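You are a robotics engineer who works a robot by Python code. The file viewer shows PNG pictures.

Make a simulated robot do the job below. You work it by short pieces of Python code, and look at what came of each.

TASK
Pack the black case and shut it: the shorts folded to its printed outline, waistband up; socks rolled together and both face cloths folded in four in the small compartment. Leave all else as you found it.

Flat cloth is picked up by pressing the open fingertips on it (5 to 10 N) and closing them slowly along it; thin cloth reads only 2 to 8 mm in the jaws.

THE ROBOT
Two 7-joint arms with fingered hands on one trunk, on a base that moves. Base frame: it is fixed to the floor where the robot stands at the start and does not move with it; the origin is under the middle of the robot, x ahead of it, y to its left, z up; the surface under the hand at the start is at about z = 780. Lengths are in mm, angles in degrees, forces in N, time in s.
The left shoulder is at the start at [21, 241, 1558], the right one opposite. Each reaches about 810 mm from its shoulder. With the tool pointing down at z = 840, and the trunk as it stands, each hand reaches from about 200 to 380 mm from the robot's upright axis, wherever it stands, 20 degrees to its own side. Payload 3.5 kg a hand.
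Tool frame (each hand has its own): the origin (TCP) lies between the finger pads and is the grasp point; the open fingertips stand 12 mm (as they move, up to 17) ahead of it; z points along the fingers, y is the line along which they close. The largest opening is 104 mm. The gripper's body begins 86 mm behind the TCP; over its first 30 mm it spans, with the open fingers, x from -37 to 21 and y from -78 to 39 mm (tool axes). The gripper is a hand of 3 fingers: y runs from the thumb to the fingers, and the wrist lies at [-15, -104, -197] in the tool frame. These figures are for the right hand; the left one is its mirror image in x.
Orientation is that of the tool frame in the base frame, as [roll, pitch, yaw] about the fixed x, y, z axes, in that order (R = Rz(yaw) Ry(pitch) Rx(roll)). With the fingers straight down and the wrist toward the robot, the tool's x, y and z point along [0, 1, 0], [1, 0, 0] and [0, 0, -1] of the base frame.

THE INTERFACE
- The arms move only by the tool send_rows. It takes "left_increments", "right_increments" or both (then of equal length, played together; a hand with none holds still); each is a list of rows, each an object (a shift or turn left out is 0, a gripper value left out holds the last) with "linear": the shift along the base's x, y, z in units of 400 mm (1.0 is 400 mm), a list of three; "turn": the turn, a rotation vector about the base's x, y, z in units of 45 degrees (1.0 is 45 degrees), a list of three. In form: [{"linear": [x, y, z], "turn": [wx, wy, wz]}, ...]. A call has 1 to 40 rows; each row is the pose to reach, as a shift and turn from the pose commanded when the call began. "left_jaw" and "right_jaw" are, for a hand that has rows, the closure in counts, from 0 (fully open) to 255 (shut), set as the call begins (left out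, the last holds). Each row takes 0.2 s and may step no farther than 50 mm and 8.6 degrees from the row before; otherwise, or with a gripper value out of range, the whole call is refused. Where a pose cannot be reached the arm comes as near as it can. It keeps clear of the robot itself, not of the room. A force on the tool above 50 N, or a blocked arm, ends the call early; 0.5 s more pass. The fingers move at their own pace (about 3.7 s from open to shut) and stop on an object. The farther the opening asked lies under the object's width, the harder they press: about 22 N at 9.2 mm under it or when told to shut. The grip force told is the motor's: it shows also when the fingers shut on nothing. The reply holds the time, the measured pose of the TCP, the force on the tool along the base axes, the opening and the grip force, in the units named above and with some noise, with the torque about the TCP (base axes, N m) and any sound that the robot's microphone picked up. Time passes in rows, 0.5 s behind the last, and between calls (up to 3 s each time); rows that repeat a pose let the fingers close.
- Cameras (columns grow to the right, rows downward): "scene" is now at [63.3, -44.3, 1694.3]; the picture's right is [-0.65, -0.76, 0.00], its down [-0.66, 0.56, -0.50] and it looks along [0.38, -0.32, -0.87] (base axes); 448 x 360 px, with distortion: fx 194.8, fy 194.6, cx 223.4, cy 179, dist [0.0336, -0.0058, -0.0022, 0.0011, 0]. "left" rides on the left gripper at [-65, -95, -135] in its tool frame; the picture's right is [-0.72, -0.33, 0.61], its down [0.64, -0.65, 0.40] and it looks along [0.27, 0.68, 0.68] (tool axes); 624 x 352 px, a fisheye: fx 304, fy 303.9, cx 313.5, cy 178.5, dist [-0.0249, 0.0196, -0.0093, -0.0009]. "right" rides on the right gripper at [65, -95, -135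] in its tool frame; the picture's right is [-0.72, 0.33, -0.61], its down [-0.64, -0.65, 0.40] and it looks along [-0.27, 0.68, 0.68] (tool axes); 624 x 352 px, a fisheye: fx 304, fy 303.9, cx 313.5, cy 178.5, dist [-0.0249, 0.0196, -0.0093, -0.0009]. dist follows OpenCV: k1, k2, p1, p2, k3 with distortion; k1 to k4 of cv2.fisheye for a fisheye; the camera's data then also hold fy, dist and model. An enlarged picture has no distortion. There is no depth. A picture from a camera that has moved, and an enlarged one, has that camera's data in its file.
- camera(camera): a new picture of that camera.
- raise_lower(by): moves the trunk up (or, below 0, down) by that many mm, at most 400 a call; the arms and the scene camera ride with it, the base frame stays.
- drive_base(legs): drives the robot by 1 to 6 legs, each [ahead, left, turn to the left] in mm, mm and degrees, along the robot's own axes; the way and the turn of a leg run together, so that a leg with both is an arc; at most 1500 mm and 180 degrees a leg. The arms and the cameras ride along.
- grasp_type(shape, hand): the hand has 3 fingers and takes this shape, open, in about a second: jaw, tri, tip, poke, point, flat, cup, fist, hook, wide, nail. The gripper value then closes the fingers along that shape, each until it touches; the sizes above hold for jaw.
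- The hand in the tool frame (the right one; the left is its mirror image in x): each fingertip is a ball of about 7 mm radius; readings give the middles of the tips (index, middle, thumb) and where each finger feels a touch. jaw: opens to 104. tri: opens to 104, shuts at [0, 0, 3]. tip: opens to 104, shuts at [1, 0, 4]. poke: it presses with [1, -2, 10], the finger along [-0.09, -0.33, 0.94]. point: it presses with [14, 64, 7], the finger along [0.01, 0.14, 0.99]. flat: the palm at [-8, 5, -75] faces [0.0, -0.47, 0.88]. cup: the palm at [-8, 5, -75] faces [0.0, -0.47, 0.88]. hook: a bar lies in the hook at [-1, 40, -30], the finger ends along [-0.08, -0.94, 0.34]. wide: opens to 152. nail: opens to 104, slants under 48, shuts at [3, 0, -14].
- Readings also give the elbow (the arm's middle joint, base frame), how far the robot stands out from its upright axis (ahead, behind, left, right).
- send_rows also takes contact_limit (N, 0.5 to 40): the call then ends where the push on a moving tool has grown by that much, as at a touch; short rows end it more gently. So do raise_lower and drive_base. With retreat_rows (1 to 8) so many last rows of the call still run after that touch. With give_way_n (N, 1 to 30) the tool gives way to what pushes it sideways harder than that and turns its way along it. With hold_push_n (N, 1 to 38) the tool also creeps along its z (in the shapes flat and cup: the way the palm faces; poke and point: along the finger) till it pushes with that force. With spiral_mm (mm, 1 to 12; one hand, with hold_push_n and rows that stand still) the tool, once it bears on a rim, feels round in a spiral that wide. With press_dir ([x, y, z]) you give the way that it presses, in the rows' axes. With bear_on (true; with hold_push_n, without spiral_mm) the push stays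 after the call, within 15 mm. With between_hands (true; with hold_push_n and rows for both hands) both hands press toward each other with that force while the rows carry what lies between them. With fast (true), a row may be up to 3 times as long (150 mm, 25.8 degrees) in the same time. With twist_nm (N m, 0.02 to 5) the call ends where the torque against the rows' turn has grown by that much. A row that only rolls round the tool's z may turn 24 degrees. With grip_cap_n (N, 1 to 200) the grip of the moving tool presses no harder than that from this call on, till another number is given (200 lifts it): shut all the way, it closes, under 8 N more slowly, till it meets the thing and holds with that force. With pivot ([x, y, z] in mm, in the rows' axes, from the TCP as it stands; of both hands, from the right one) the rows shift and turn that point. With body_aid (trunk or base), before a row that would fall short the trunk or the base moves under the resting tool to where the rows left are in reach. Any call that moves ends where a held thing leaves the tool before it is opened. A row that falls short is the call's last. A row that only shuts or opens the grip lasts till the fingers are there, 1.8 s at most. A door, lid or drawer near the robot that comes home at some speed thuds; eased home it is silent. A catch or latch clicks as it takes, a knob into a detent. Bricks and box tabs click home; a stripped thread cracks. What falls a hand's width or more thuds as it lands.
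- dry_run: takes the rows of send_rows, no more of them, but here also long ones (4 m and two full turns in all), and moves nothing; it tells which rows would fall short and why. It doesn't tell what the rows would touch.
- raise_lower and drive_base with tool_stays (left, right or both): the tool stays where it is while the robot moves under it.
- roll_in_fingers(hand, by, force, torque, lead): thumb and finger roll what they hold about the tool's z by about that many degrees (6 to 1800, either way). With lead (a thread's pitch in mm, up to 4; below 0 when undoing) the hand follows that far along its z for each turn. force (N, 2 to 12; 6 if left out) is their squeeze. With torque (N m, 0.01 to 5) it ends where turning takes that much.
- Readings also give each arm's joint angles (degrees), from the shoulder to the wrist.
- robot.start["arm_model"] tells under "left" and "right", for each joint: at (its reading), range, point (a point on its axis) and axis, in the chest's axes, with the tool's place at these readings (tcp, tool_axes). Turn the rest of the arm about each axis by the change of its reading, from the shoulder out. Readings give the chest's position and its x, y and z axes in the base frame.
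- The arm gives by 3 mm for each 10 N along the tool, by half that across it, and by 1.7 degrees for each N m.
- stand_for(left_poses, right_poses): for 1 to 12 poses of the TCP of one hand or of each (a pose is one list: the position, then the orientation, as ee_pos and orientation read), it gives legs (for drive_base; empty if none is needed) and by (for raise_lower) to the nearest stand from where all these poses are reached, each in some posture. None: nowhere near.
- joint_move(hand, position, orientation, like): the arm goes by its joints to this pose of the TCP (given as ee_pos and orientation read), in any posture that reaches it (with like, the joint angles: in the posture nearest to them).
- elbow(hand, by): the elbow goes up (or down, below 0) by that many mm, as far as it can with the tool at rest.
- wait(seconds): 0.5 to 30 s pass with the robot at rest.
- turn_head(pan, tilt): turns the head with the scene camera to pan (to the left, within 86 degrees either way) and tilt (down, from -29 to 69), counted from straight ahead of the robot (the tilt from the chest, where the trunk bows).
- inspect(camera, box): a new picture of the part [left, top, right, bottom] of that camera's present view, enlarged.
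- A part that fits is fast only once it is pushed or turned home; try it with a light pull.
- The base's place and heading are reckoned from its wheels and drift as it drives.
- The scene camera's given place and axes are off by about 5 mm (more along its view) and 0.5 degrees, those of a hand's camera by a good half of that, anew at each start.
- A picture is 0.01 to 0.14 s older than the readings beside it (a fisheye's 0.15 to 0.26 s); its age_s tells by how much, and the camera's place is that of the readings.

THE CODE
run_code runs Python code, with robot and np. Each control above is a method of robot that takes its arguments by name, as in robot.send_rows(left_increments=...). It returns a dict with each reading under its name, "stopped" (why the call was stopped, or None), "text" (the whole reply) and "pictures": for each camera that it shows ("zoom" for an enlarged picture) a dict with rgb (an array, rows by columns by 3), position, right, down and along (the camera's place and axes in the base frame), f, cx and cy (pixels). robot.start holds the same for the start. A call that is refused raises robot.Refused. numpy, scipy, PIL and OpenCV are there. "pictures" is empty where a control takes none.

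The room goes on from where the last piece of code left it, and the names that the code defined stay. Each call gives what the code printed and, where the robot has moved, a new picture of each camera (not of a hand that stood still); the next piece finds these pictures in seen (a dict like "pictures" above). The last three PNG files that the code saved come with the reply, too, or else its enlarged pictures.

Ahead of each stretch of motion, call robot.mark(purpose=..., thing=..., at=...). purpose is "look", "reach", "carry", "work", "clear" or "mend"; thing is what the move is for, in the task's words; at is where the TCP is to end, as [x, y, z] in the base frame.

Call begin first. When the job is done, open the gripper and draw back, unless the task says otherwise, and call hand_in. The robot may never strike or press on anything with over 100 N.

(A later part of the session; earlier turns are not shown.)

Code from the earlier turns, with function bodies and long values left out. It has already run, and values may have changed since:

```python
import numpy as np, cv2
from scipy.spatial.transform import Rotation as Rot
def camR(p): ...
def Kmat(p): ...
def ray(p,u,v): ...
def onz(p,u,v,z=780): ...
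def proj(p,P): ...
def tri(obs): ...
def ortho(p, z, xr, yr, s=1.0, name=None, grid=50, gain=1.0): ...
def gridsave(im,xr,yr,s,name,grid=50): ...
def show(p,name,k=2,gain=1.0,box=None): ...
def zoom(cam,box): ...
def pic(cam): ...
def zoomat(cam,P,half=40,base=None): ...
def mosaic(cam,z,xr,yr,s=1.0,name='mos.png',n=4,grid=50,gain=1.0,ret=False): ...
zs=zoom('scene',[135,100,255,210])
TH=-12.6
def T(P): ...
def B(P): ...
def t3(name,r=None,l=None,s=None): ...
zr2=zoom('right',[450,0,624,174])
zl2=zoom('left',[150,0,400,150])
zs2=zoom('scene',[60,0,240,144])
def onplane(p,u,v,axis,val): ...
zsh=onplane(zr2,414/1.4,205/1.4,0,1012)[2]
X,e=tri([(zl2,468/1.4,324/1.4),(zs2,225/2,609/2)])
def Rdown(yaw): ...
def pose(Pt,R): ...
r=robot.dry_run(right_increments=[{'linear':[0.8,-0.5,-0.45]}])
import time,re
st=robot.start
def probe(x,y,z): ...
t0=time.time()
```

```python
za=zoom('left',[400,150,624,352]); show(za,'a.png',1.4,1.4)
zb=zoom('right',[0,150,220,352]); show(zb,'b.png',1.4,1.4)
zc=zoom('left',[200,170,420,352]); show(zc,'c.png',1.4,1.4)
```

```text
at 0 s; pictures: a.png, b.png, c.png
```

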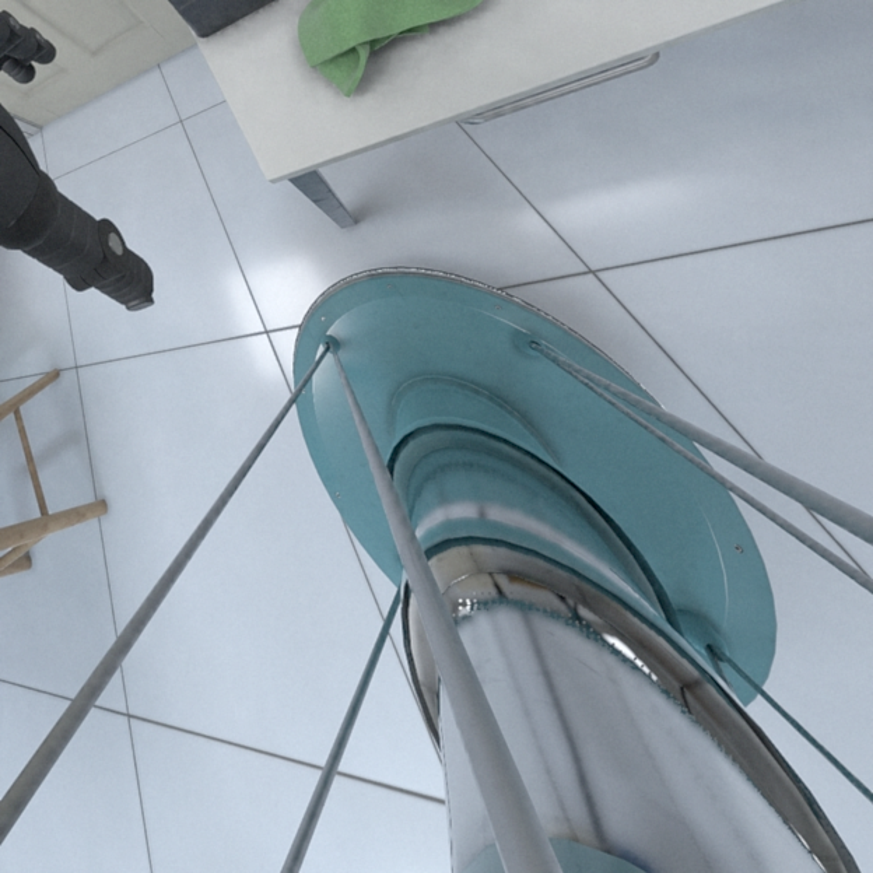

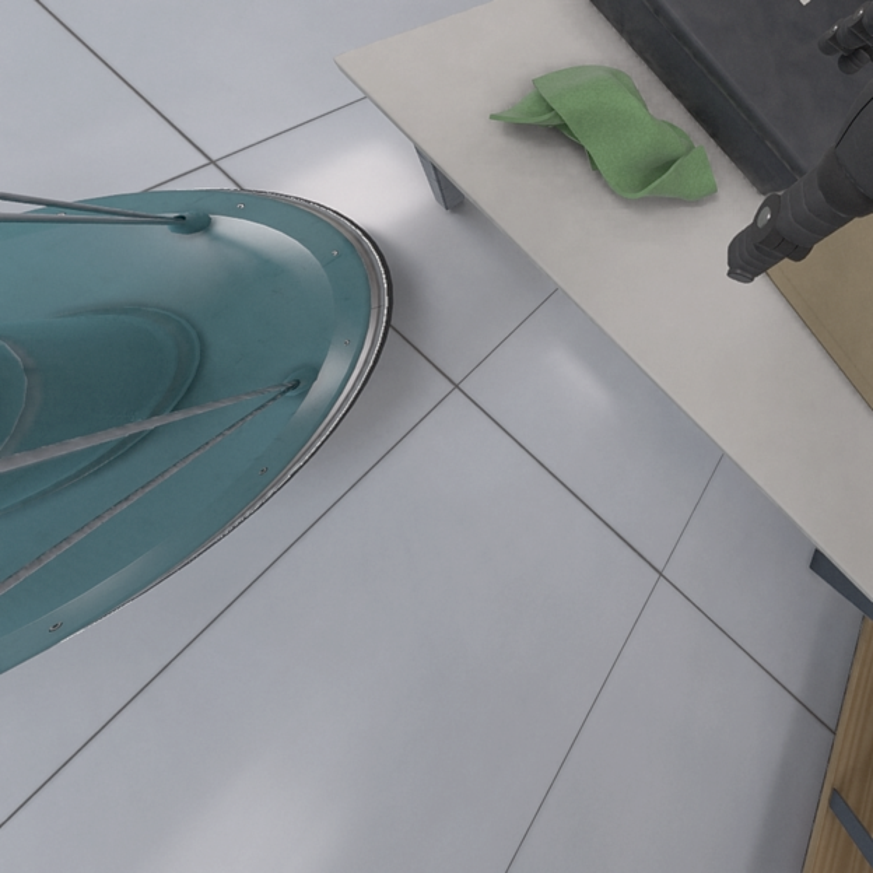

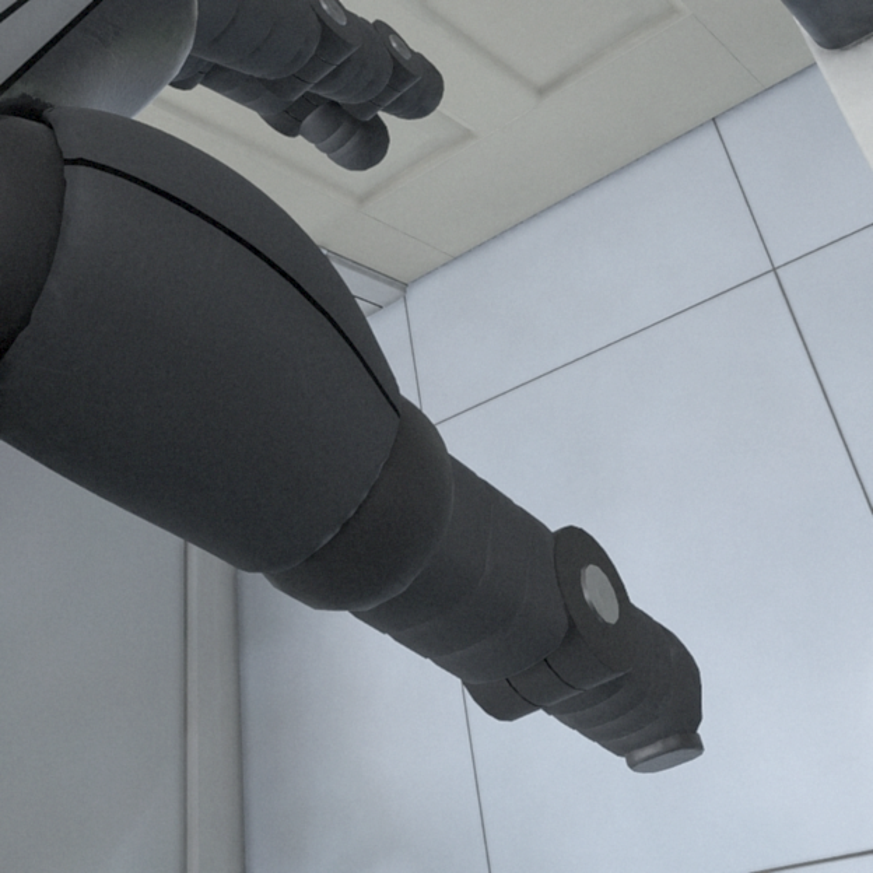

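```python
k=1.4
for n,a,b in [('anchor1',(330,343),(188,220)),('anchor2',(535,346),(294,385)),('leg foot',(350,225),(452,210)),('table corner',(270,180),(334,58))]:
    X,e=tri([(za,a[0]/k,a[1]/k),(zb,b[0]/k,b[1]/k)]); print(n,X,T(X),e)
def line2(p1,a1,a2,p2,b1,b2):
    n1=np.cross(ray(p1,*a1),ray(p1,*a2)); n2=np.cross(ray(p2,*b1),ray(p2,*b2))
    out=[]
    for z in (300,600,780,1000):
        A=np.array([n1,n2,[0,0,1]]); out.append(np.linalg.solve(A,[n1@p1['position'],n2@p2['position'],z]))
    return out
s=lambda *a:tuple(np.array(a)/k)
print('rod a',line2(za,s(335,350),s(535,870),zb,s(180,219),s(0,217)))
print('rod b',line2(za,s(326,350),s(0,828),zb,s(180,219),s(0,196)))
print('rod c',line2(za,s(540,346),s(870,525),zb,s(285,388),s(0,465)))
print('rod d',line2(za,s(540,348),s(870,582),zb,s(285,390),s(0,587)))
print('rim',[onz(zb,*s(*q),150) for q in [(392,290),(330,440),(230,190),(130,600)]])
print('edge',[T(onz(zb,*s(*q),780)) for q in [(334,58),(555,288),(870,595)]])
print('edge',[T(onz(za,*s(*q),780)) for q in [(270,180),(455,121),(775,2)]])
print('drawer handle',[T(onz(za,*s(*q),710)) for q in [(465,122),(655,58)]])
```

```text
anchor1 [168.   76.  275.2] [147.4 110.8 275.2] [2.2, 2.2]
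anchor2 [  73.6 -164.9  282.1] [ 107.8 -144.9  282.1] [1.8, 1.8]
leg foot [ 350.2  -86.7 -187.3] [ 360.6   -8.2 -187.3] [2.3, 2.3]
table corner [314.4 -54.  768.4] [318.6  15.9 768.4] [3.3, 3.3]
rod a [array([174.8,  64.7, 300. ]), array([161.4,  22.9, 600. ]), array([153.4,  -2.2, 780. ]), array([ 143.6,  -32.9, 1000. ])]
rod b [array([210.5, -46.7, 300. ]), array([174.6,  16.9, 600. ]), array([153.1,  55.1, 780. ]), array([ 126.8,  101.8, 1000. ])]
rod c [array([  77.5, -165.9,  300. ]), array([  95.4, -149.3,  600. ]), array([ 106.2, -139.4,  780. ]), array([ 119.3, -127.2, 1000. ])]
rod d [array([  78.2, -164.6,  300. ]), array([  32.9, -161.6,  600. ]), array([   5.7, -159.8,  780. ]), array([ -27.5, -157.6, 1000. ])]
rim [array([ 186.1, -153.9,  150. ]), array([  16.5, -243.9,  150. ]), array([210. , 123.6, 150. ]), array([-138.1, -195.9,  150. ])]
edge [array([320.6,  12. , 780. ]), array([ 316., -236.,  780.]), array([ 318.5, -665.1,  780. ])]
edge [array([312.7,  13.1, 780. ]), array([ 308.1, -146.2,  780. ]), array([ 313., -331.,  780.])]
drawer handle [array([ 320.3, -167.8,  710. ]), array([ 319.6, -300.5,  710. ])]
at 0 s; pictures: none, as the robot has not moved
```

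```python
h2=r'''
TH=-12.6
Rt=Rot.from_euler('z',TH,degrees=True).as_matrix()
RT=Rot.from_matrix(Rt)
def T(P): return np.array(P,float)@Rt
def B(P): return np.array(P,float)@Rt.T
def Tp(p):
    q=dict(p)
    for k in ('position','right','down','along'): q[k]=T(p[k])
    return q
def pic(cam): return Tp(robot.camera(camera=cam)['pictures'][cam])
def zoom(cam,box): return Tp(robot.inspect(camera=cam,box=[int(round(b)) for b in box])['pictures']['zoom'])
ST={}
def upd(r):
    for k,v in r.items():
        if k!='pictures': ST[k]=v
    return r
def cur(h): return T(ST[h+'_ee_pos']), RT.inv()*Rot.from_euler('xyz',ST[h+'_orientation'],degrees=True)
def basepose():
    x,y,a=ST['robot x, y, heading']; p=T([x,y,0]); return np.array([p[0],p[1],a-TH])
def brief(r=None,hands=('left','right')):
    if r is not None:
        if r.get('stopped'): print('STOPPED:',r['stopped'])
        for l in r['text'].split('\n'):
            k=l.split(':')[0]
            if k not in r and not l.startswith('at '): print('  >',l)
            elif 'sound' in k or 'touch' in k or 'heard' in k or 'feel' in k: print('  >',l)
    for h in hands:
        p,R=cur(h); M=R.as_matrix()
        print(h,p,'z',np.round(M[:,2]*100).astype(int),'y',np.round(M[:,1]*100).astype(int),'F',T(ST[h+'_wrist_force']),'gap',ST[h+'_finger_gap'],'g',ST[h+'_grasp_force'],'q',np.round(ST[h+'_joint angles']).astype(int),'elb',T(ST[h+'_elbow']))
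def body():
    print('base',basepose(),'chest',T(ST['chest position']),'pitch',round(float(np.degrees(np.arcsin(-ST['chest axes'][0][2]))),1),'travel',ST['trunk travel left (down, up)'],'out',ST['stands out'],'head',ST['head pan, tilt'],'t',ST['clock'])
def drive_to(u,v,a=0,**kw):
    b=basepose(); th=np.radians(a-b[2]); c,s=np.cos(np.radians(b[2])),np.sin(np.radians(b[2]))
    d=np.array([[c,s],[-s,c]])@np.array([u-b[0],v-b[1]])
    if abs(th)>1e-4:
        V=np.array([[np.sin(th),-(1-np.cos(th))],[1-np.cos(th),np.sin(th)]])/th; d=np.linalg.solve(V,d)
    r=upd(robot.drive_base(legs=[[float(d[0]),float(d[1]),float(np.degrees(th))]],**kw)); return r
def mark(purpose,thing,at): robot.mark(purpose=purpose,thing=thing,at=[float(round(a,1)) for a in B(at)])
'''
open('h2.py','w').write(h2); exec(h2)
upd(robot.start); brief(); body()
mark('reach','black case',[756,-360,880])
r=drive_to(60,-330,0); brief(r); body()
r=upd(robot.turn_head(pan=-10,tilt=55)); body()
m=mosaic('scene',780,(300,1150),(-1450,150),0.8,'mos.png',gain=1.3,grid=100)
```

```text
left [ 281.    42.7 1105.2] z [   0    0 -100] y [98 22  0] F [0. 0. 0.] gap 103.5 g 0.1 q [ 11   8 -69 108 -22 -91  68] elb [  28.8  269.8 1263. ]
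right [ 389.5 -231.6 1071.1] z [   0    0 -100] y [98 22  0] F [0. 0. 0.] gap 103.5 g 0.2 q [-21  29  -4 114  14 -53  19] elb [  39.3 -386.7 1300. ]
base [ 0.6 -0.7 12.7] chest [   0.8    0.2 1557.7] pitch 0.1 travel [-652.0, 102.0] out [410.0, 240.0, 320.0, 450.0] head [-40.3, 59.9] t 0.0
left [ 340.9 -349.4 1105.2] z [   0    0 -100] y [100   0   0] F [ 0.3 -0.   0.6] gap 103.5 g 0.1 q [ 11   8 -69 108 -22 -91  68] elb [ 146.2  -71.7 1263. ]
right [ 385.9 -641.  1070.8] z [   0    0 -100] y [100   0   0] F [-0.1 -0.3 -0.5] gap 103.5 g 0.1 q [-21  29  -4 114  14 -53  19] elb [  10. -714. 1300.]
base [  59.6 -326.4   -0.2] chest [  58.2 -329.2 1557.7] pitch 0.1 travel [-652.0, 102.0] out [410.0, 240.0, 320.0, 460.0] head [-40.3, 59.9] t 2.6
base [  59.6 -326.7   -0.2] chest [  58.1 -328.3 1557.7] pitch 0.1 travel [-652.0, 102.0] out [410.0, 240.0, 320.0, 450.0] head [-9.9, 55.0] t 4.0
at 4 s; pictures: scene, right, left, mos.png
```

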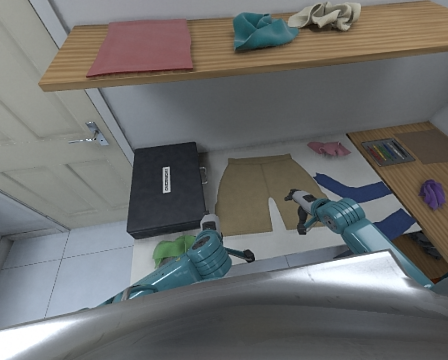

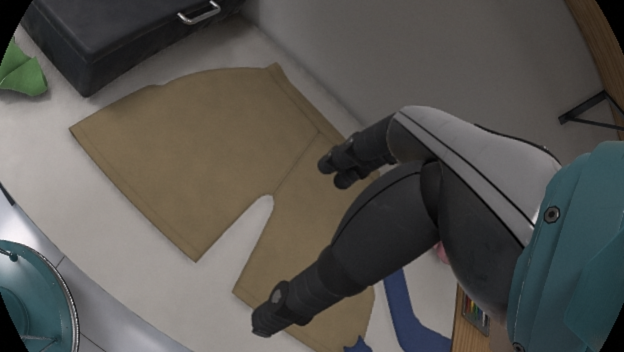

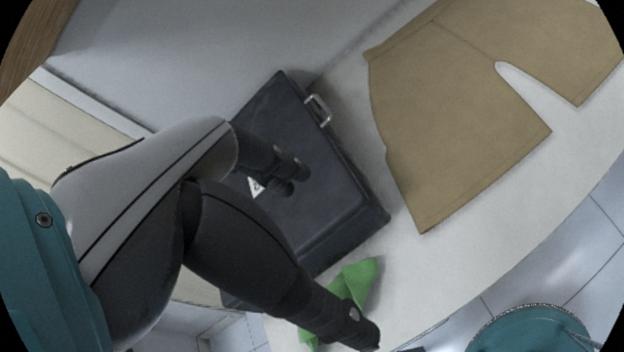

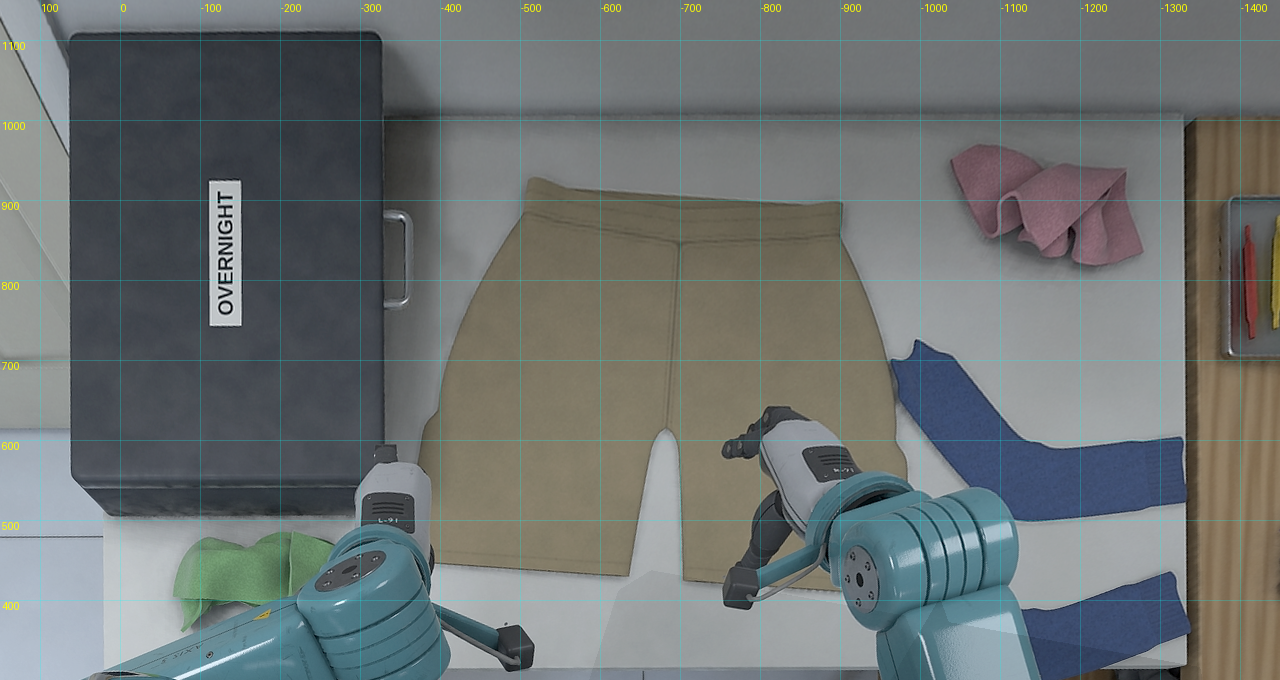

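```python
z1=zoom('scene',[220,0,370,70]); show(z1,'a.png',2,1.2)
zr=zoom('right',[150,0,250,60]); show(zr,'b.png',1.4,1.6)
zl=zoom('left',[280,70,360,150]); show(zl,'c.png',1.4,1.6)
zs=zoom('scene',[175,150,235,198])
```

```text
at 4 s; pictures: a.png, b.png, c.png
```

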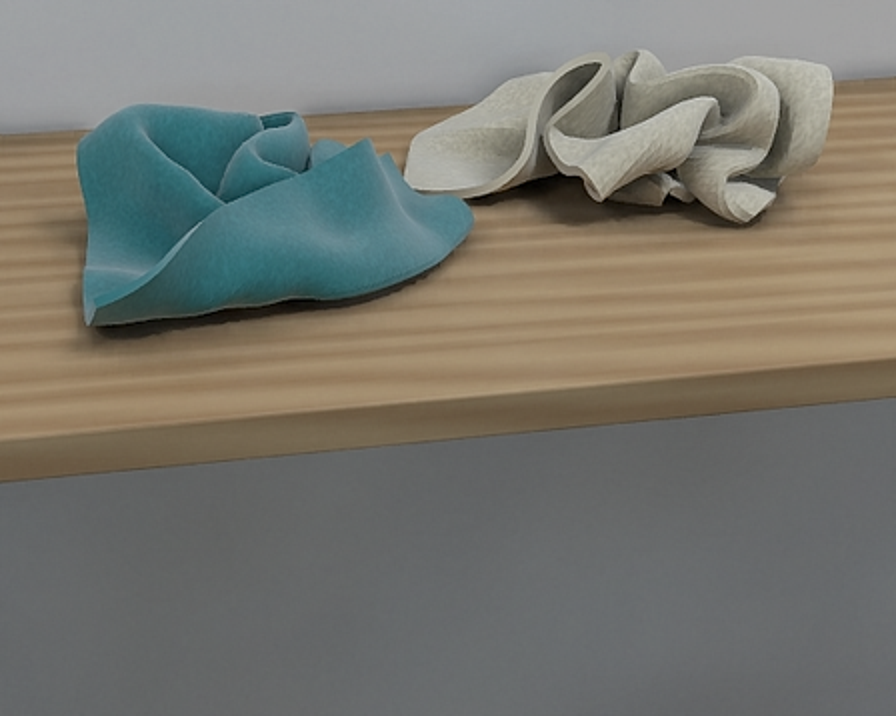

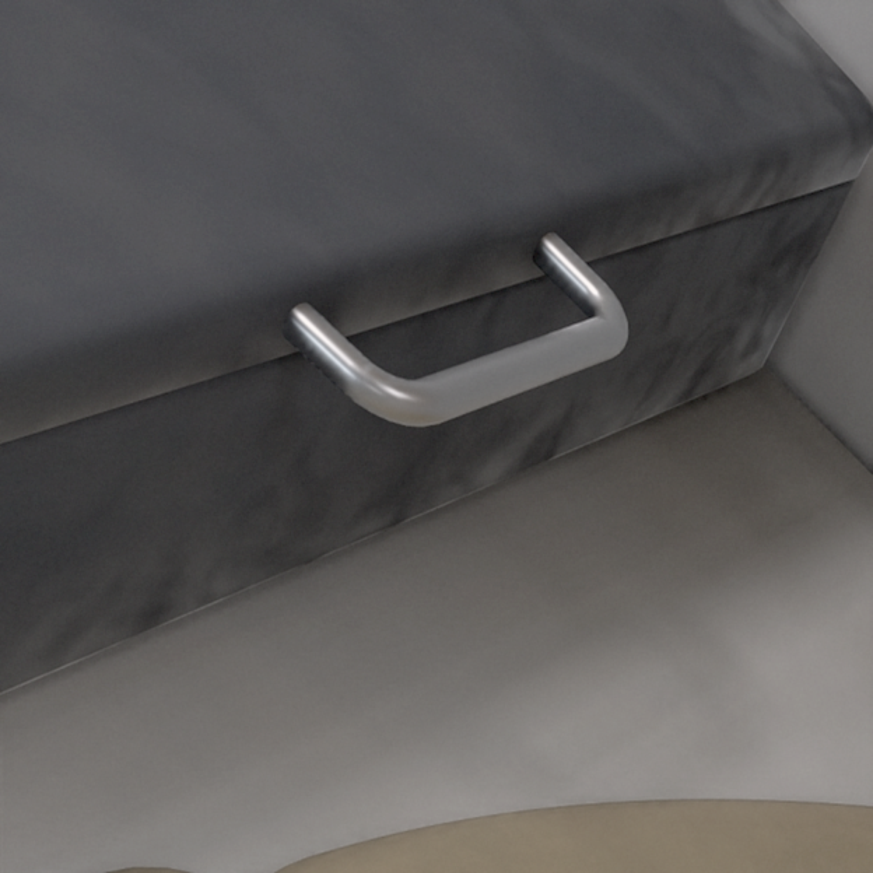

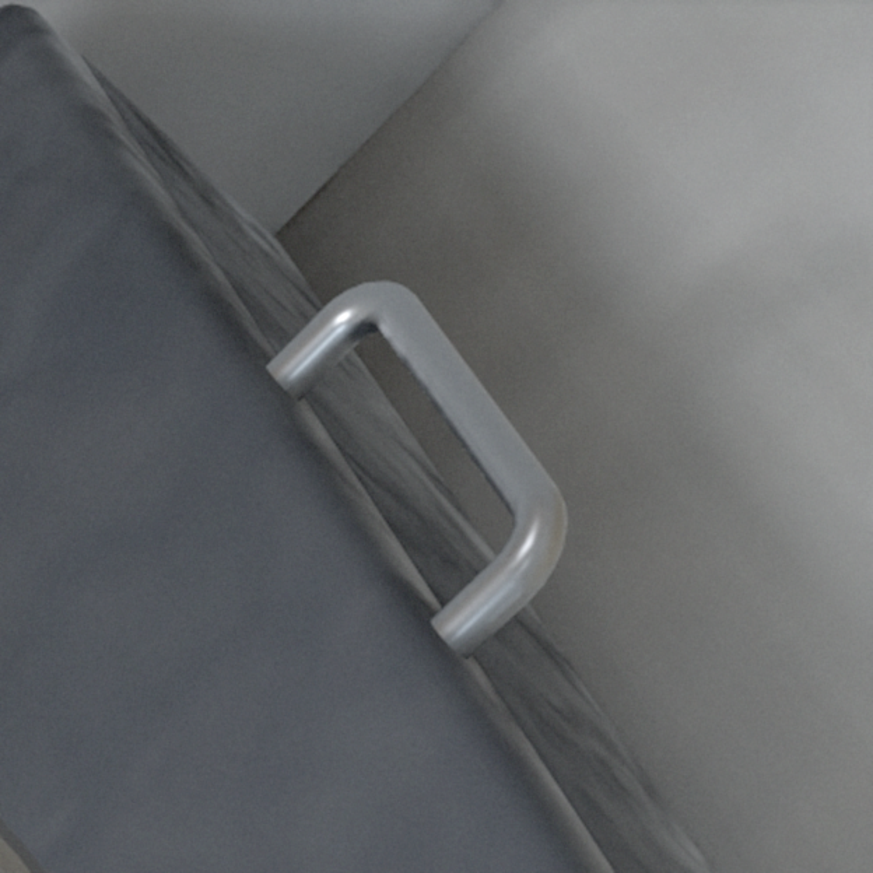

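```python
z1=zoom('scene',[330,120,448,290]); show(z1,'a.png',2,1.2)
z2=zoom('right',[40,0,280,120]); show(z2,'b.png',1.4,1.8)
show(zs,'c.png',2,1.6)
```

```text
at 4 s; pictures: a.png, b.png, c.png
```

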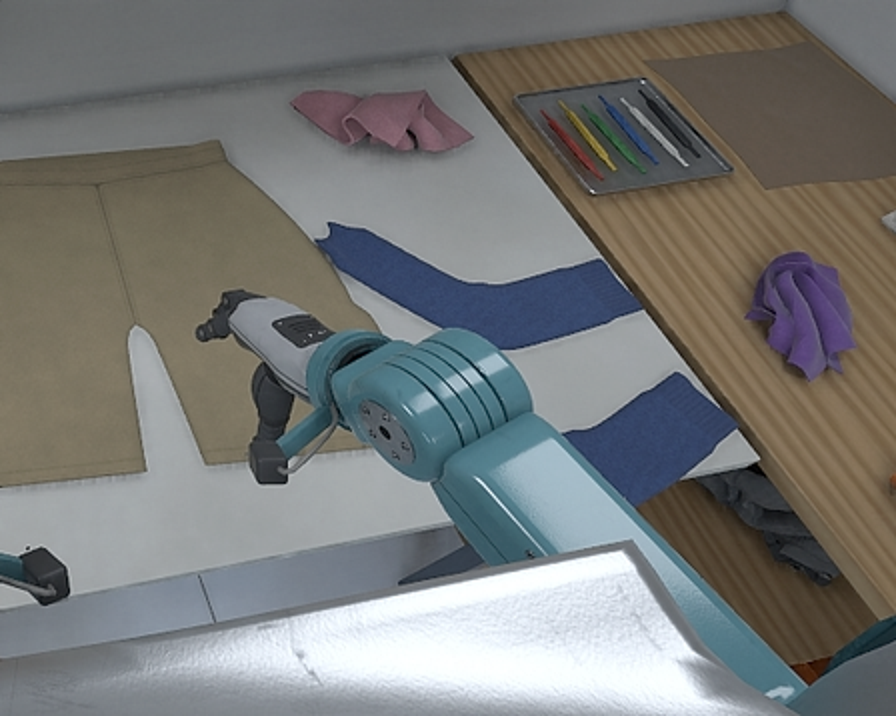

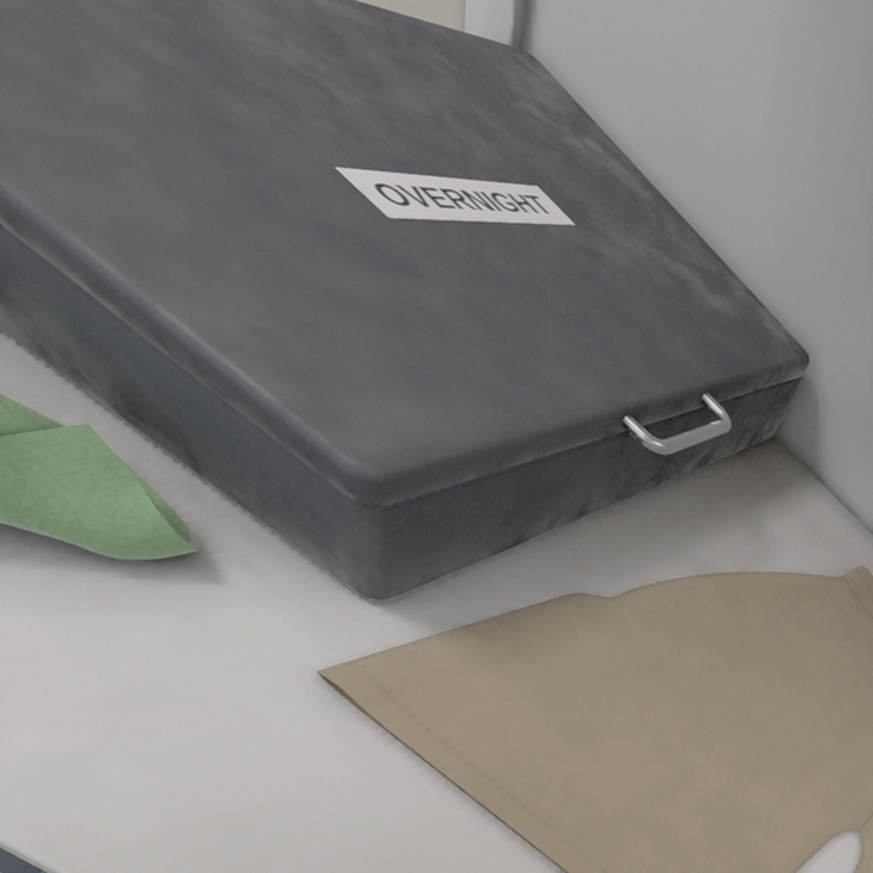

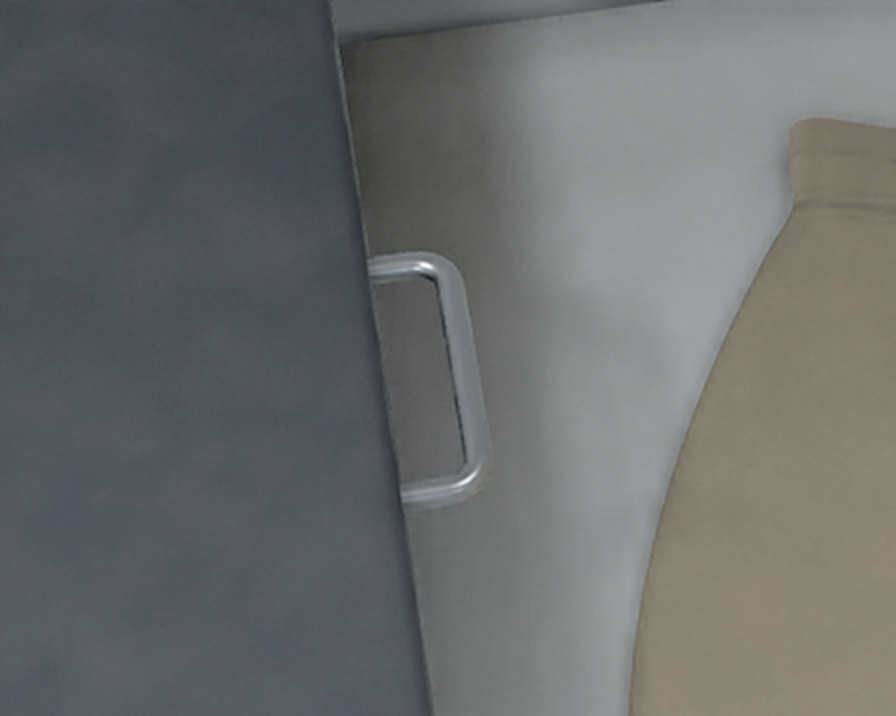

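```python
def t3(name,r=None,l=None,s=None):
    o=[]
    if r: o.append((zr,r[0]/1.4,r[1]/1.4))
    if l: o.append((zl,l[0]/1.4,l[1]/1.4))
    if s: o.append((zs,s[0]/2,s[1]/2))
    X,e=tri(o); print(name,X,e)
t3('root near',(300,322),(450,638),(402,495))
t3('root far',(547,250),(283,380),(370,270))
t3('corner near',(405,403),(535,520),(472,480))
t3('corner far',(610,328),(388,306),(447,270))
for n,q in [('seam',(850,180)),('seam',(0,443)),('bottom',(760,368)),('bottom',(0,692))]:
    r_=ray(zr,q[0]/1.4,q[1]/1.4); o=zr['position']; print(n,o+r_*(-328-o[1])/r_[1])
h3=r'''
from scipy.optimize import least_squares
AM=robot.start['arm_model']
def fk(h,q,pts=False):
    m=AM[h]; Rm=np.eye(3); t=np.zeros(3); P=[]
    for i in range(7):
        a=np.array(m['axis'][i]); a=a/np.linalg.norm(a); p=np.array(m['point'][i])
        P.append(Rm@p+t)
        an=np.radians(q[i]-m['at'][i]); Kx=np.array([[0,-a[2],a[1]],[a[2],0,-a[0]],[-a[1],a[0],0]])
        Ri=np.eye(3)+np.sin(an)*Kx+(1-np.cos(an))*Kx@Kx
        t=Rm@(p-Ri@p)+t; Rm=Rm@Ri
    pos=Rm@np.array(m['tcp'])+t; Rr=Rm@np.array(m['tool_axes']).T
    return (pos,Rr,P) if pts else (pos,Rr)
def chest():
    return T(ST['chest position']), Rt.T@np.array(ST['chest axes']).T
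def ik(h,P,R,q0=None,ch=None,w=0.02,margin=3):
    c,Rc=ch or chest(); Pl=Rc.T@(np.array(P,float)-c); Rl=Rc.T@R.as_matrix()
    rg=np.array(AM[h]['range']); q0=np.clip(np.array(ST[h+'_joint angles'] if q0 is None else q0,float),rg[:,0]+margin+.01,rg[:,1]-margin-.01)
    def f(q):
        p,Rm=fk(h,q); return np.concatenate([p-Pl,Rot.from_matrix(Rm@Rl.T).as_rotvec()*300,w*(q-q0)])
    s=least_squares(f,q0,bounds=(rg[:,0]+margin,rg[:,1]-margin),max_nfev=60)
    e=f(s.x); pts=[Rc@p+c for p in fk(h,s.x,True)[2]]
    return s.x,np.linalg.norm(e[:3]),np.degrees(np.linalg.norm(e[3:6])/300),pts
def ori(z,y):
    z=np.array(z,float); z/=np.linalg.norm(z); y=np.array(y,float); y=y-z*(y@z); y/=np.linalg.norm(y)
    return Rot.from_matrix(np.stack([np.cross(y,z),y,z],1))
def rv(ax,deg): 
    ax=np.array(ax,float); return Rot.from_rotvec(ax/np.linalg.norm(ax)*np.radians(deg))
def down(yaw=0,side=0,fwd=0):
    # y (thumb->fingers) points at yaw from +u; side: turn about tool y; fwd: fingers' axis leans along +y
    R=ori([0,0,-1],[np.cos(np.radians(yaw)),np.sin(np.radians(yaw)),0])
    return R*rv([0,1,0],side)*rv([1,0,0],-fwd)
from scipy.spatial.transform import Slerp
def sample(p0,R0,wps,step=35,astep=7):
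    ps=[np.array(p0,float)]+[np.array(w[0],float) for w in wps]; Rs=[R0]
    for w in wps: Rs.append(w[1] if len(w)>1 and w[1] is not None else Rs[-1])
    c=[0.]
    for i in range(1,len(ps)):
        c.append(c[-1]+max(np.linalg.norm(ps[i]-ps[i-1])/step,np.degrees((Rs[i]*Rs[i-1].inv()).magnitude())/astep,1e-3))
    return np.array(c),np.array(ps),Slerp(c,Rot.concatenate(Rs))
def mkrows(p0,R0,poses):
    return [{'linear':[float(a) for a in B(p-p0)/400],'turn':[float(a) for a in B((R*R0.inv()).as_rotvec())/np.radians(45)]} for p,R in poses]
def plan(left=None,right=None,step=35,astep=7,n=None,hold=0,sync=False):
    S={}
    for h,w in (('left',left),('right',right)):
        if w is not None: S[h]=cur(h)+sample(*cur(h),w,step,astep)
    if sync and len(S)==2:
        cc=np.concatenate([[0],np.cumsum(np.maximum(np.diff(S['left'][2]),np.diff(S['right'][2])))])
        N=max(n or 1,int(np.ceil(cc[-1])))
    else: N=max([n or 1]+[int(np.ceil(s[2][-1])) for s in S.values()])
    out={}; PP={}
    for h,(p0,R0,c,ps,sl) in S.items():
        ts=np.linspace(0,c[-1],N+1)[1:] if not(sync and len(S)==2) else np.interp(np.linspace(0,cc[-1],N+1)[1:],cc,c)
        ts=np.clip(ts,0,c[-1])
        poses=[(np.array([np.interp(t,c,ps[:,k]) for k in range(3)]),sl(t)) for t in ts]; poses+=[poses[-1]]*hold
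        out[h+'_increments']=mkrows(p0,R0,poses); PP[h]=poses
    return out,PP
def dry(left=None,right=None,**kw):
    rows,PP=plan(left,right,**kw); t=robot.dry_run(**rows)['text']
    print('dry',len(list(rows.values())[0]),'rows:',' | '.join(l for l in t.split('\n') if 'fingertips at' not in l and not l.startswith('at ')))
    return 'fall short' not in t
def jaw(gap): return int(np.clip(round(255*(1-gap/104.)),0,255))
def go(left=None,right=None,step=35,astep=7,n=None,hold=0,sync=False,quiet=False,**kw):
    rows,PP=plan(left,right,step,astep,n,hold,sync)
    r=upd(robot.send_rows(**rows,**kw))
    if not quiet or r.get('stopped'): brief(r,[h for h in PP])
    return r
def stay(hands,n=3,quiet=False,**kw):
    if isinstance(hands,str): hands=[hands]
    r=upd(robot.send_rows(**{h+'_increments':[{'linear':[0,0,0]}]*n for h in hands},**kw))
    if not quiet or r.get('stopped'): brief(r,hands)
    return r
'''
open('h3.py','w').write(h3); exec(h3)
for h in ('left','right'):
    c,Rc=chest(); p,Rm=fk(h,ST[h+'_joint angles']); print(Rc@p+c,cur(h)[0]); print(np.round(Rc@Rm,2)); print(np.round(cur(h)[1].as_matrix(),2))
print(np.round(down(0,0,20).as_matrix()*100),np.round(down(0,20,0).as_matrix()*100))
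```

```text
root near [ 711.8 -332.8  869.6] [3.0, 0.7, 3.2]
root far [ 811.  -333.4  871.4] [3.2, 1.7, 4.0]
corner near [ 714.3 -359.2  871.9] [4.0, 2.4, 5.6]
corner far [ 804.6 -360.3  871.6] [2.5, 0.5, 2.8]
seam [1021.9 -328.   850.6]
seam [ 632.6 -328.   852.3]
bottom [1026.  -328.   766.4]
bottom [ 647.  -328.   767.7]
[ 340.8 -348.7 1104.8] [ 340.8 -349.  1105.2]
[[ 0.  1.  0.]
 [ 1. -0.  0.]
 [ 0.  0. -1.]]
[[ 0.  1.  0.]
 [ 1. -0. -0.]
 [ 0.  0. -1.]]
[ 385.7 -640.7 1070.9] [ 385.8 -640.5 1071.1]
[[ 0.  1. -0.]
 [ 1. -0.  0.]
 [ 0. -0. -1.]]
[[ 0.  1. -0.]
 [ 1. -0.  0.]
 [ 0. -0. -1.]]
[[  0.  94.  34.]
 [100.   0.   0.]
 [  0.  34. -94.]] [[  0. 100.   0.]
 [ 94.   0.  34.]
 [ 34.   0. -94.]]
at 4 s; pictures: none, as the robot has not moved
```

```python
Lw=[([520,-300,1100],down(-35,0,0))]
Rw=[([480,-660,1080],down(0,0,0))]
ok=dry(Lw,Rw)
if ok:
    mark('reach','black case handle',[520,-300,1100])
    go(Lw,Rw,left_jaw=jaw(34))
    r=upd(robot.raise_lower(by=-400,tool_stays='both')); brief(r); body()
```

```text
dry 6 rows: every row is in reach
left [ 519.2 -300.2 1100.7] z [   0    0 -100] y [ 82 -58   0] F [ 0.2 -0.1  0.7] gap 34.7 g 0.1 q [ 37  19 -64  84  27 -53  24] elb [ 267.3  -13.  1332. ]
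right [ 479.2 -660.  1080.6] z [   0    0 -100] y [100   0   0] F [0.5 0.1 0.5] gap 103.8 g 0.1 q [ -1  30  -8  98  21 -56  14] elb [  99.5 -715.5 1294. ]
left [ 519.3 -300.2 1100.9] z [   0    0 -100] y [ 82 -57   0] F [0.2 0.3 0.4] gap 34.7 g 0.1 q [  83   13  -41  114   58 -112   40] elb [ 429.5  -37.2 1093. ]
right [ 479.4 -660.1 1080.7] z [   0    0 -100] y [100   0   0] F [ 0.5  0.2 -0.2] gap 103.8 g 0.0 q [  56   58   -4  132   69 -115   41] elb [ 273.2 -823.2 1064. ]
base [  59.6 -326.7   -0.2] chest [ 117.2 -328.5 1160.2] pitch 9.6 travel [-252.0, 502.0] out [520.0, 240.0, 360.0, 570.0] head [-9.9, 55.0] t 12.2
at 12 s; pictures: scene, right, left
```

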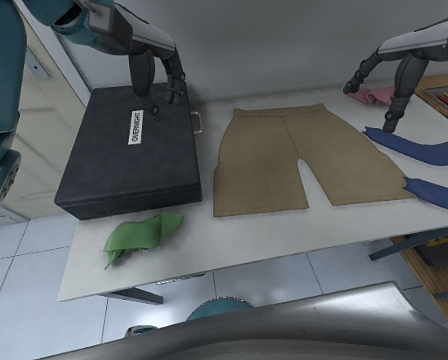

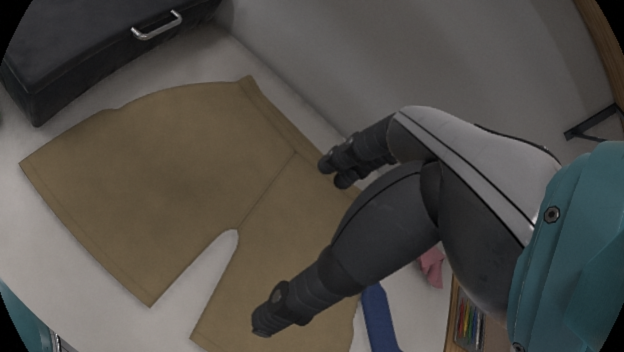

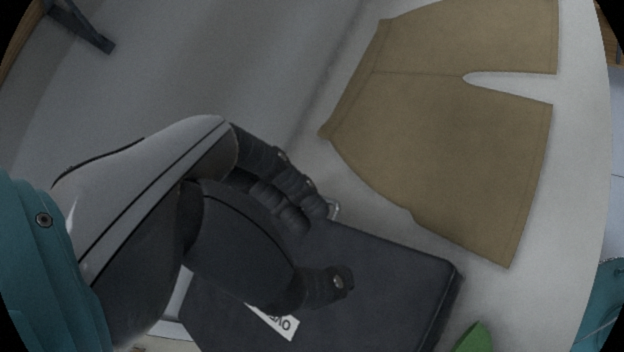

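```python
m=mosaic('scene',778,(250,1100),(-1400,100),0.85,'mos.png',gain=1.3,grid=100,n=3)
zb=zoom('right',[0,130,220,352]); show(zb,'b.png',1.4,1.4)
za=zoom('left',[400,130,624,352]); show(za,'a.png',1.4,1.4)
print(pic('scene')['position'])
```

```text
[ 217.6 -341.6 1299.8]
at 12 s; pictures: mos.png, b.png, a.png
```

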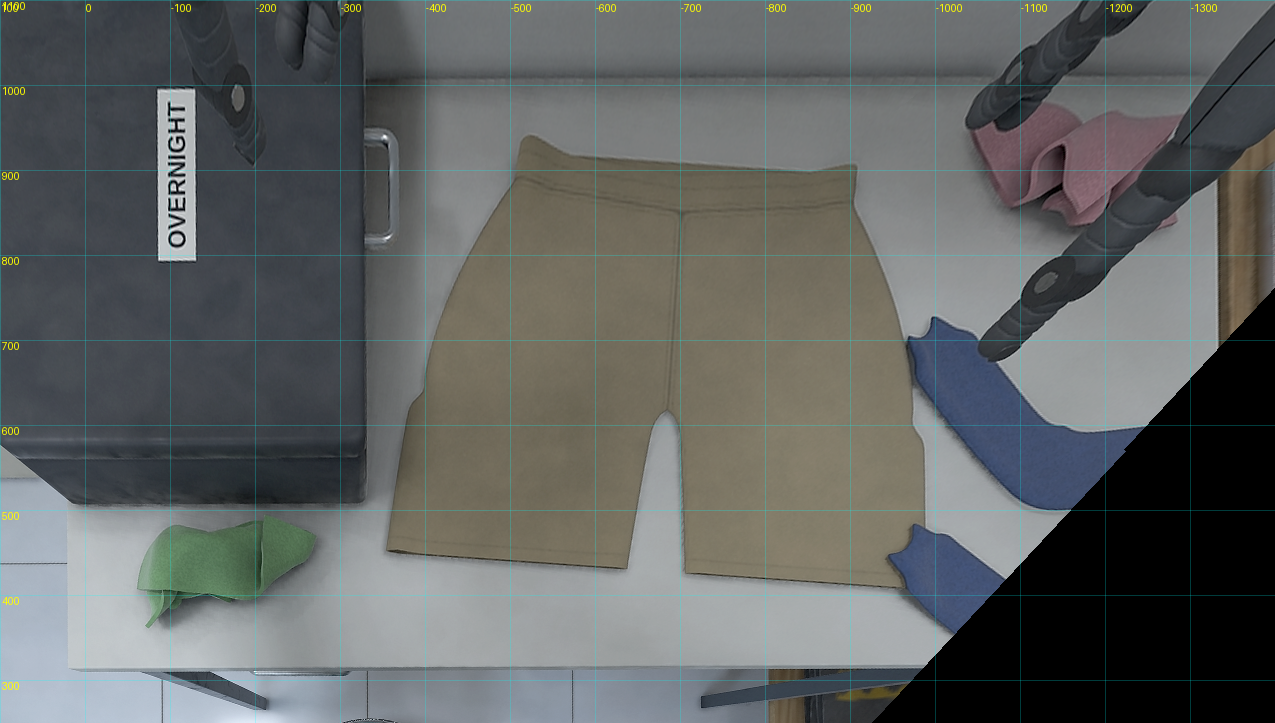

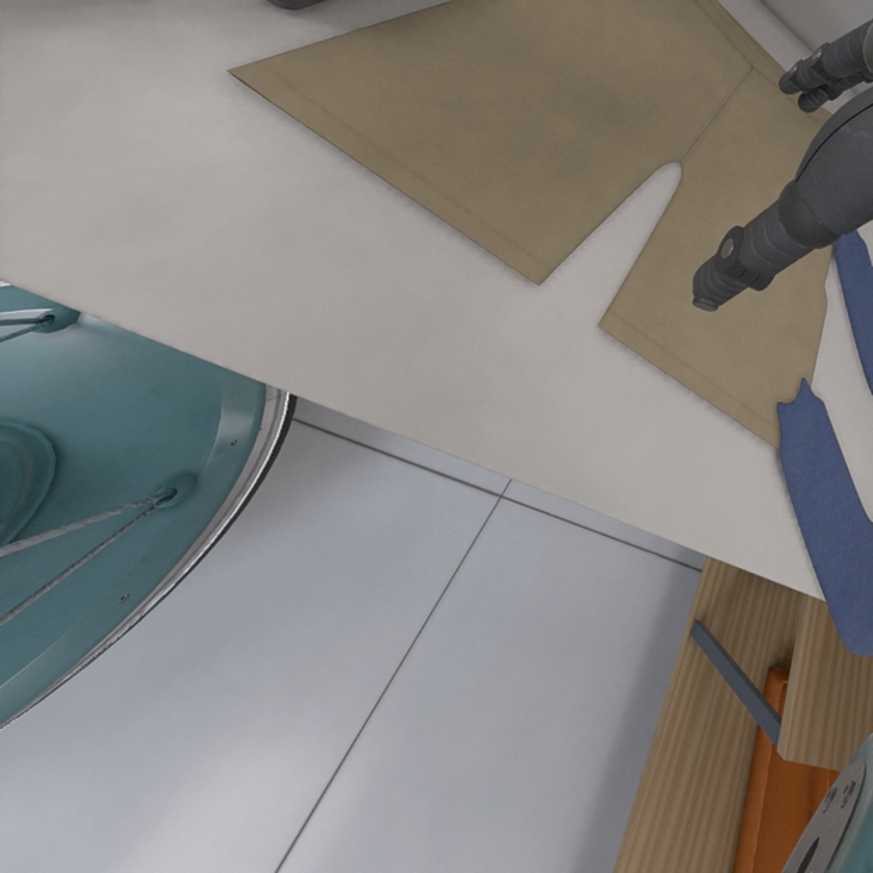

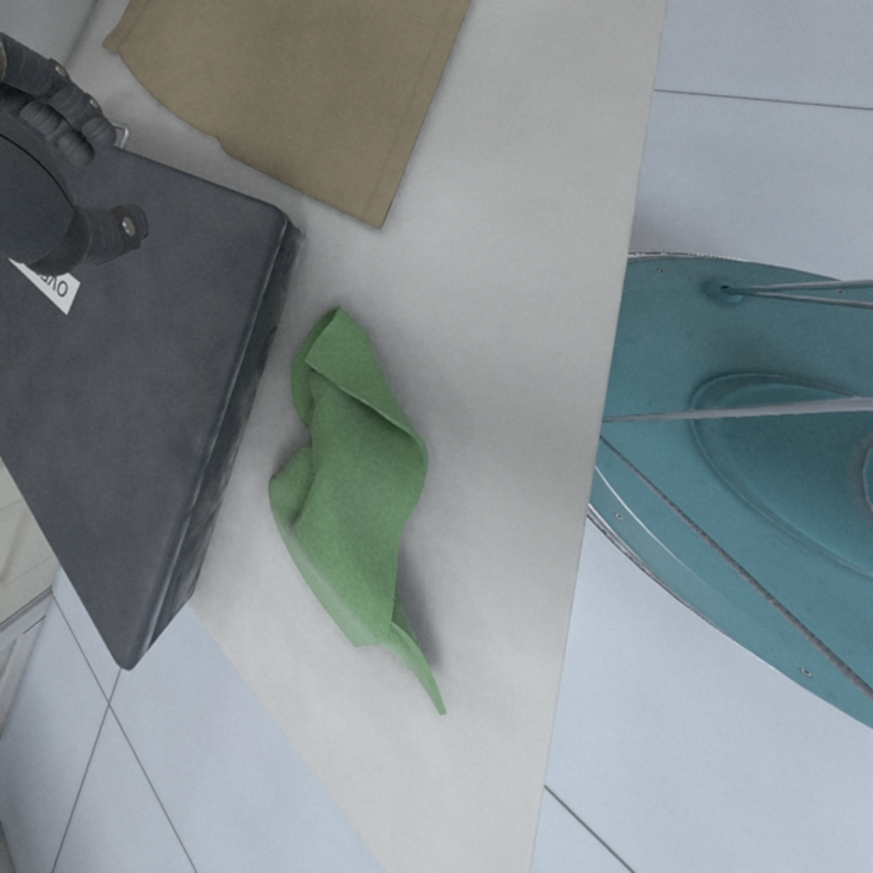

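```python
HINGE=np.array([761,17,856.]); BAR=np.array([761,-361,871.])
def lidR(a): return rv([-1,0,0],a)
def barat(a): return HINGE+lidR(a).apply(BAR-HINGE)
print(barat(50),barat(105))
def chest_at(u,v,d=-400,yaw=0):
    pit={-400:9.6,-450:15,-500:20,-550:26,-600:31,-300:2}[d]
    Rz=rv([0,0,1],yaw); return (np.array([u,v,1560+d])+Rz.apply([348*np.sin(np.radians(pit)),0,0]), (Rz*rv([0,1,0],pit)).as_matrix())
for h in ('left','right'):
  for bu,bv in ((100,-330),(100,-250),(100,-150)):
    for tilt in (30,45):
      for frac in (0.75,1.0):
        q=None; out=[]
        R0=rv([0,1,0],-tilt)*down(-90,0,-22) if 0 else down(-90,0,-22)*rv([0,1,0],1)
        R0=down(-90,0,-22); R0=rv(R0.as_matrix()[:,1],tilt)*R0
        for a in (0,25,50,75,105):
            R=lidR(a*frac)*R0
            q,e,ea,pts=ik(h,barat(a),R,q,chest_at(bu,bv))
            out.append('%d/%d w%d'%(e,ea,pts[5][2]))
            if a==0: q0=q
        print(h,bu,bv,tilt,frac,out,np.round(q0),np.round(q))
print(R0.as_matrix()*100)
```

```text
[ 761.  -214.5 1155.2] [ 761.   129.3 1217.2]
left 100 -330 30 0.75 ['0/0 w1075', '0/0 w1213', '0/0 w1299', '0/0 w1313', '49/6 w1219'] [ 80.  -7. -64.  44.  52. -65. -59.] [101.  42.  -8.  11. 107. -98. -93.]
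left 100 -330 30 1.0 ['0/0 w1075', '0/0 w1202', '0/0 w1263', '0/0 w1248', '39/5 w1135'] [ 80.  -7. -64.  44.  52. -65. -59.] [ 90.  39.   8.  11. 119. -93. -85.]
left 100 -330 45 0.75 ['0/0 w1049', '0/0 w1185', '0/0 w1272', '0/0 w1290', '16/2 w1209'] [ 79.   4. -76.  65.  45. -55. -49.] [ 100.   43.  -18.   11.  120.  -90. -102.]
left 100 -330 45 1.0 ['0/0 w1049', '0/0 w1173', '0/0 w1238', '0/0 w1231', '6/0 w1132'] [ 79.   4. -76.  65.  45. -55. -49.] [ 89.  40.   2.  11. 126. -85. -94.]
left 100 -250 30 0.75 ['13/1 w1074', '0/0 w1213', '0/0 w1299', '0/0 w1313', '17/2 w1224'] [ 90. -20. -90.  25.  77. -52. -57.] [102.  37. -28.  11. 126. -94. -93.]
left 100 -250 30 1.0 ['13/1 w1074', '0/0 w1202', '0/0 w1263', '0/0 w1248', '8/1 w1135'] [ 90. -20. -90.  25.  77. -52. -57.] [ 91.  35. -11.  11. 137. -90. -89.]
left 100 -250 45 0.75 ['0/0 w1049', '0/0 w1185', '0/0 w1272', '0/0 w1290', '0/0 w1212'] [ 80. -14. -76.  43.  44. -51. -51.] [ 81.  39.  -3.  44. 113. -79. -87.]
left 100 -250 45 1.0 ['0/0 w1049', '0/0 w1173', '0/0 w1238', '0/0 w1231', '0/0 w1131'] [ 80. -14. -76.  43.  44. -51. -51.] [ 67.  31.  13.  53. 122. -69. -79.]
left 100 -150 30 0.75 ['65/7 w1071', '9/1 w1210', '0/0 w1299', '0/0 w1313', '0/0 w1227'] [ 89. -20. -90.  37.  68. -49. -44.] [ 90.  42. -42.  44. 144. -73. -85.]
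left 100 -150 30 1.0 ['65/7 w1071', '0/0 w1201', '0/0 w1263', '0/0 w1248', '0/0 w1135'] [ 89. -20. -90.  37.  68. -49. -44.] [ 71.  35. -17.  51. 149. -65. -84.]
left 100 -150 45 0.75 ['45/4 w1047', '0/0 w1185', '0/0 w1272', '0/0 w1290', '0/0 w1212'] [ 85. -20. -90.  40.  51. -43. -41.] [ 70.  39. -12.  70. 118. -59. -77.]
left 100 -150 45 1.0 ['45/4 w1047', '0/0 w1173', '0/0 w1238', '0/0 w1231', '0/0 w1131'] [ 85. -20. -90.  40.  51. -43. -41.] [ 57.  27.   4.  74. 123. -51. -75.]
right 100 -330 30 0.75 ['0/0 w1061', '9/1 w1197', '95/14 w1274', '207/30 w1286', '341/48 w1206'] [ 67. -10. -43.  56.   2. -98. 142.] [ 109.  -20.  -90.   67.    0. -105.  103.]
right 100 -330 30 1.0 ['0/0 w1061', '17/2 w1186', '105/17 w1249', '210/33 w1230', '323/46 w1116'] [ 67. -10. -43.  56.   2. -98. 142.] [ 93. -20. -90.  65. -46. -92.  68.]
right 100 -330 45 0.75 ['0/0 w1029', '0/0 w1163', '77/11 w1244', '184/26 w1258', '310/44 w1188'] [ 59.  -9. -46.  65. -11. -94. 153.] [105. -20. -90.  67.  -8. -97. 107.]
right 100 -330 45 1.0 ['0/0 w1029', '1/0 w1152', '83/13 w1219', '187/26 w1207', '293/40 w1126'] [ 59.  -9. -46.  65. -11. -94. 153.] [ 94. -20. -90.  65. -41. -86.  78.]
right 100 -250 30 0.75 ['0/0 w1061', '8/0 w1195', '51/7 w1276', '155/24 w1289', '291/41 w1206'] [  61.    1.  -37.   70.    2. -101.  134.] [ 108.  -20.  -90.   66.   -0. -110.  102.]
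right 100 -250 30 1.0 ['0/0 w1061', '9/0 w1184', '61/10 w1248', '157/27 w1234', '273/38 w1117'] [  61.    1.  -37.   70.    2. -101.  134.] [ 93. -20. -90.  63. -45. -98.  69.]
right 100 -250 45 0.75 ['0/0 w1029', '0/0 w1163', '30/4 w1247', '132/19 w1261', '259/36 w1188'] [ 53.   1. -39.  79. -11. -95. 145.] [ 105.  -20.  -90.   66.   -8. -103.  106.]
right 100 -250 45 1.0 ['0/0 w1029', '0/0 w1152', '38/6 w1220', '133/20 w1210', '241/34 w1125'] [ 53.   1. -39.  79. -11. -95. 145.] [ 94. -20. -90.  64. -41. -92.  78.]
right 100 -150 30 0.75 ['0/0 w1061', '0/0 w1198', '4/0 w1283', '96/16 w1292', '221/34 w1208'] [  56.   12.  -30.   79.    5. -100.  126.] [ 108.  -20.  -90.   60.   -2. -112.  100.]
right 100 -150 30 1.0 ['0/0 w1061', '0/0 w1186', '12/2 w1249', '99/19 w1240', '212/29 w1120'] [  56.   12.  -30.   79.    5. -100.  126.] [  94.  -20.  -90.   60.  -44. -105.   69.]
right 100 -150 45 0.75 ['0/0 w1029', '0/0 w1163', '12/1 w1246', '71/11 w1266', '196/27 w1190'] [ 47.  11. -29.  88.  -8. -92. 135.] [ 105.  -20.  -90.   64.   -8. -110.  105.]
right 100 -150 45 1.0 ['0/0 w1029', '0/0 w1152', '7/1 w1216', '70/12 w1213', '178/25 w1125'] [ 47.  11. -29.  88.  -8. -92. 135.] [ 94. -20. -90.  61. -40. -98.  78.]
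[[ 70.7   0.   70.7]
 [-26.5 -92.7  26.5]
 [ 65.6 -37.5 -65.6]]
at 12 s; pictures: none, as the robot has not moved
```

```python
zb=zoom('right',[0,180,60,352]); show(zb,'b.png',1.4,1.4)
za=zoom('left',[540,100,624,352]); show(za,'a.png',1.4,1.4)
print(za['position'],zb['position'])
```

```text
[ 405.4 -299.4 1235.9] [ 384.8 -595.8 1215.1]
at 12 s; pictures: b.png, a.png
```

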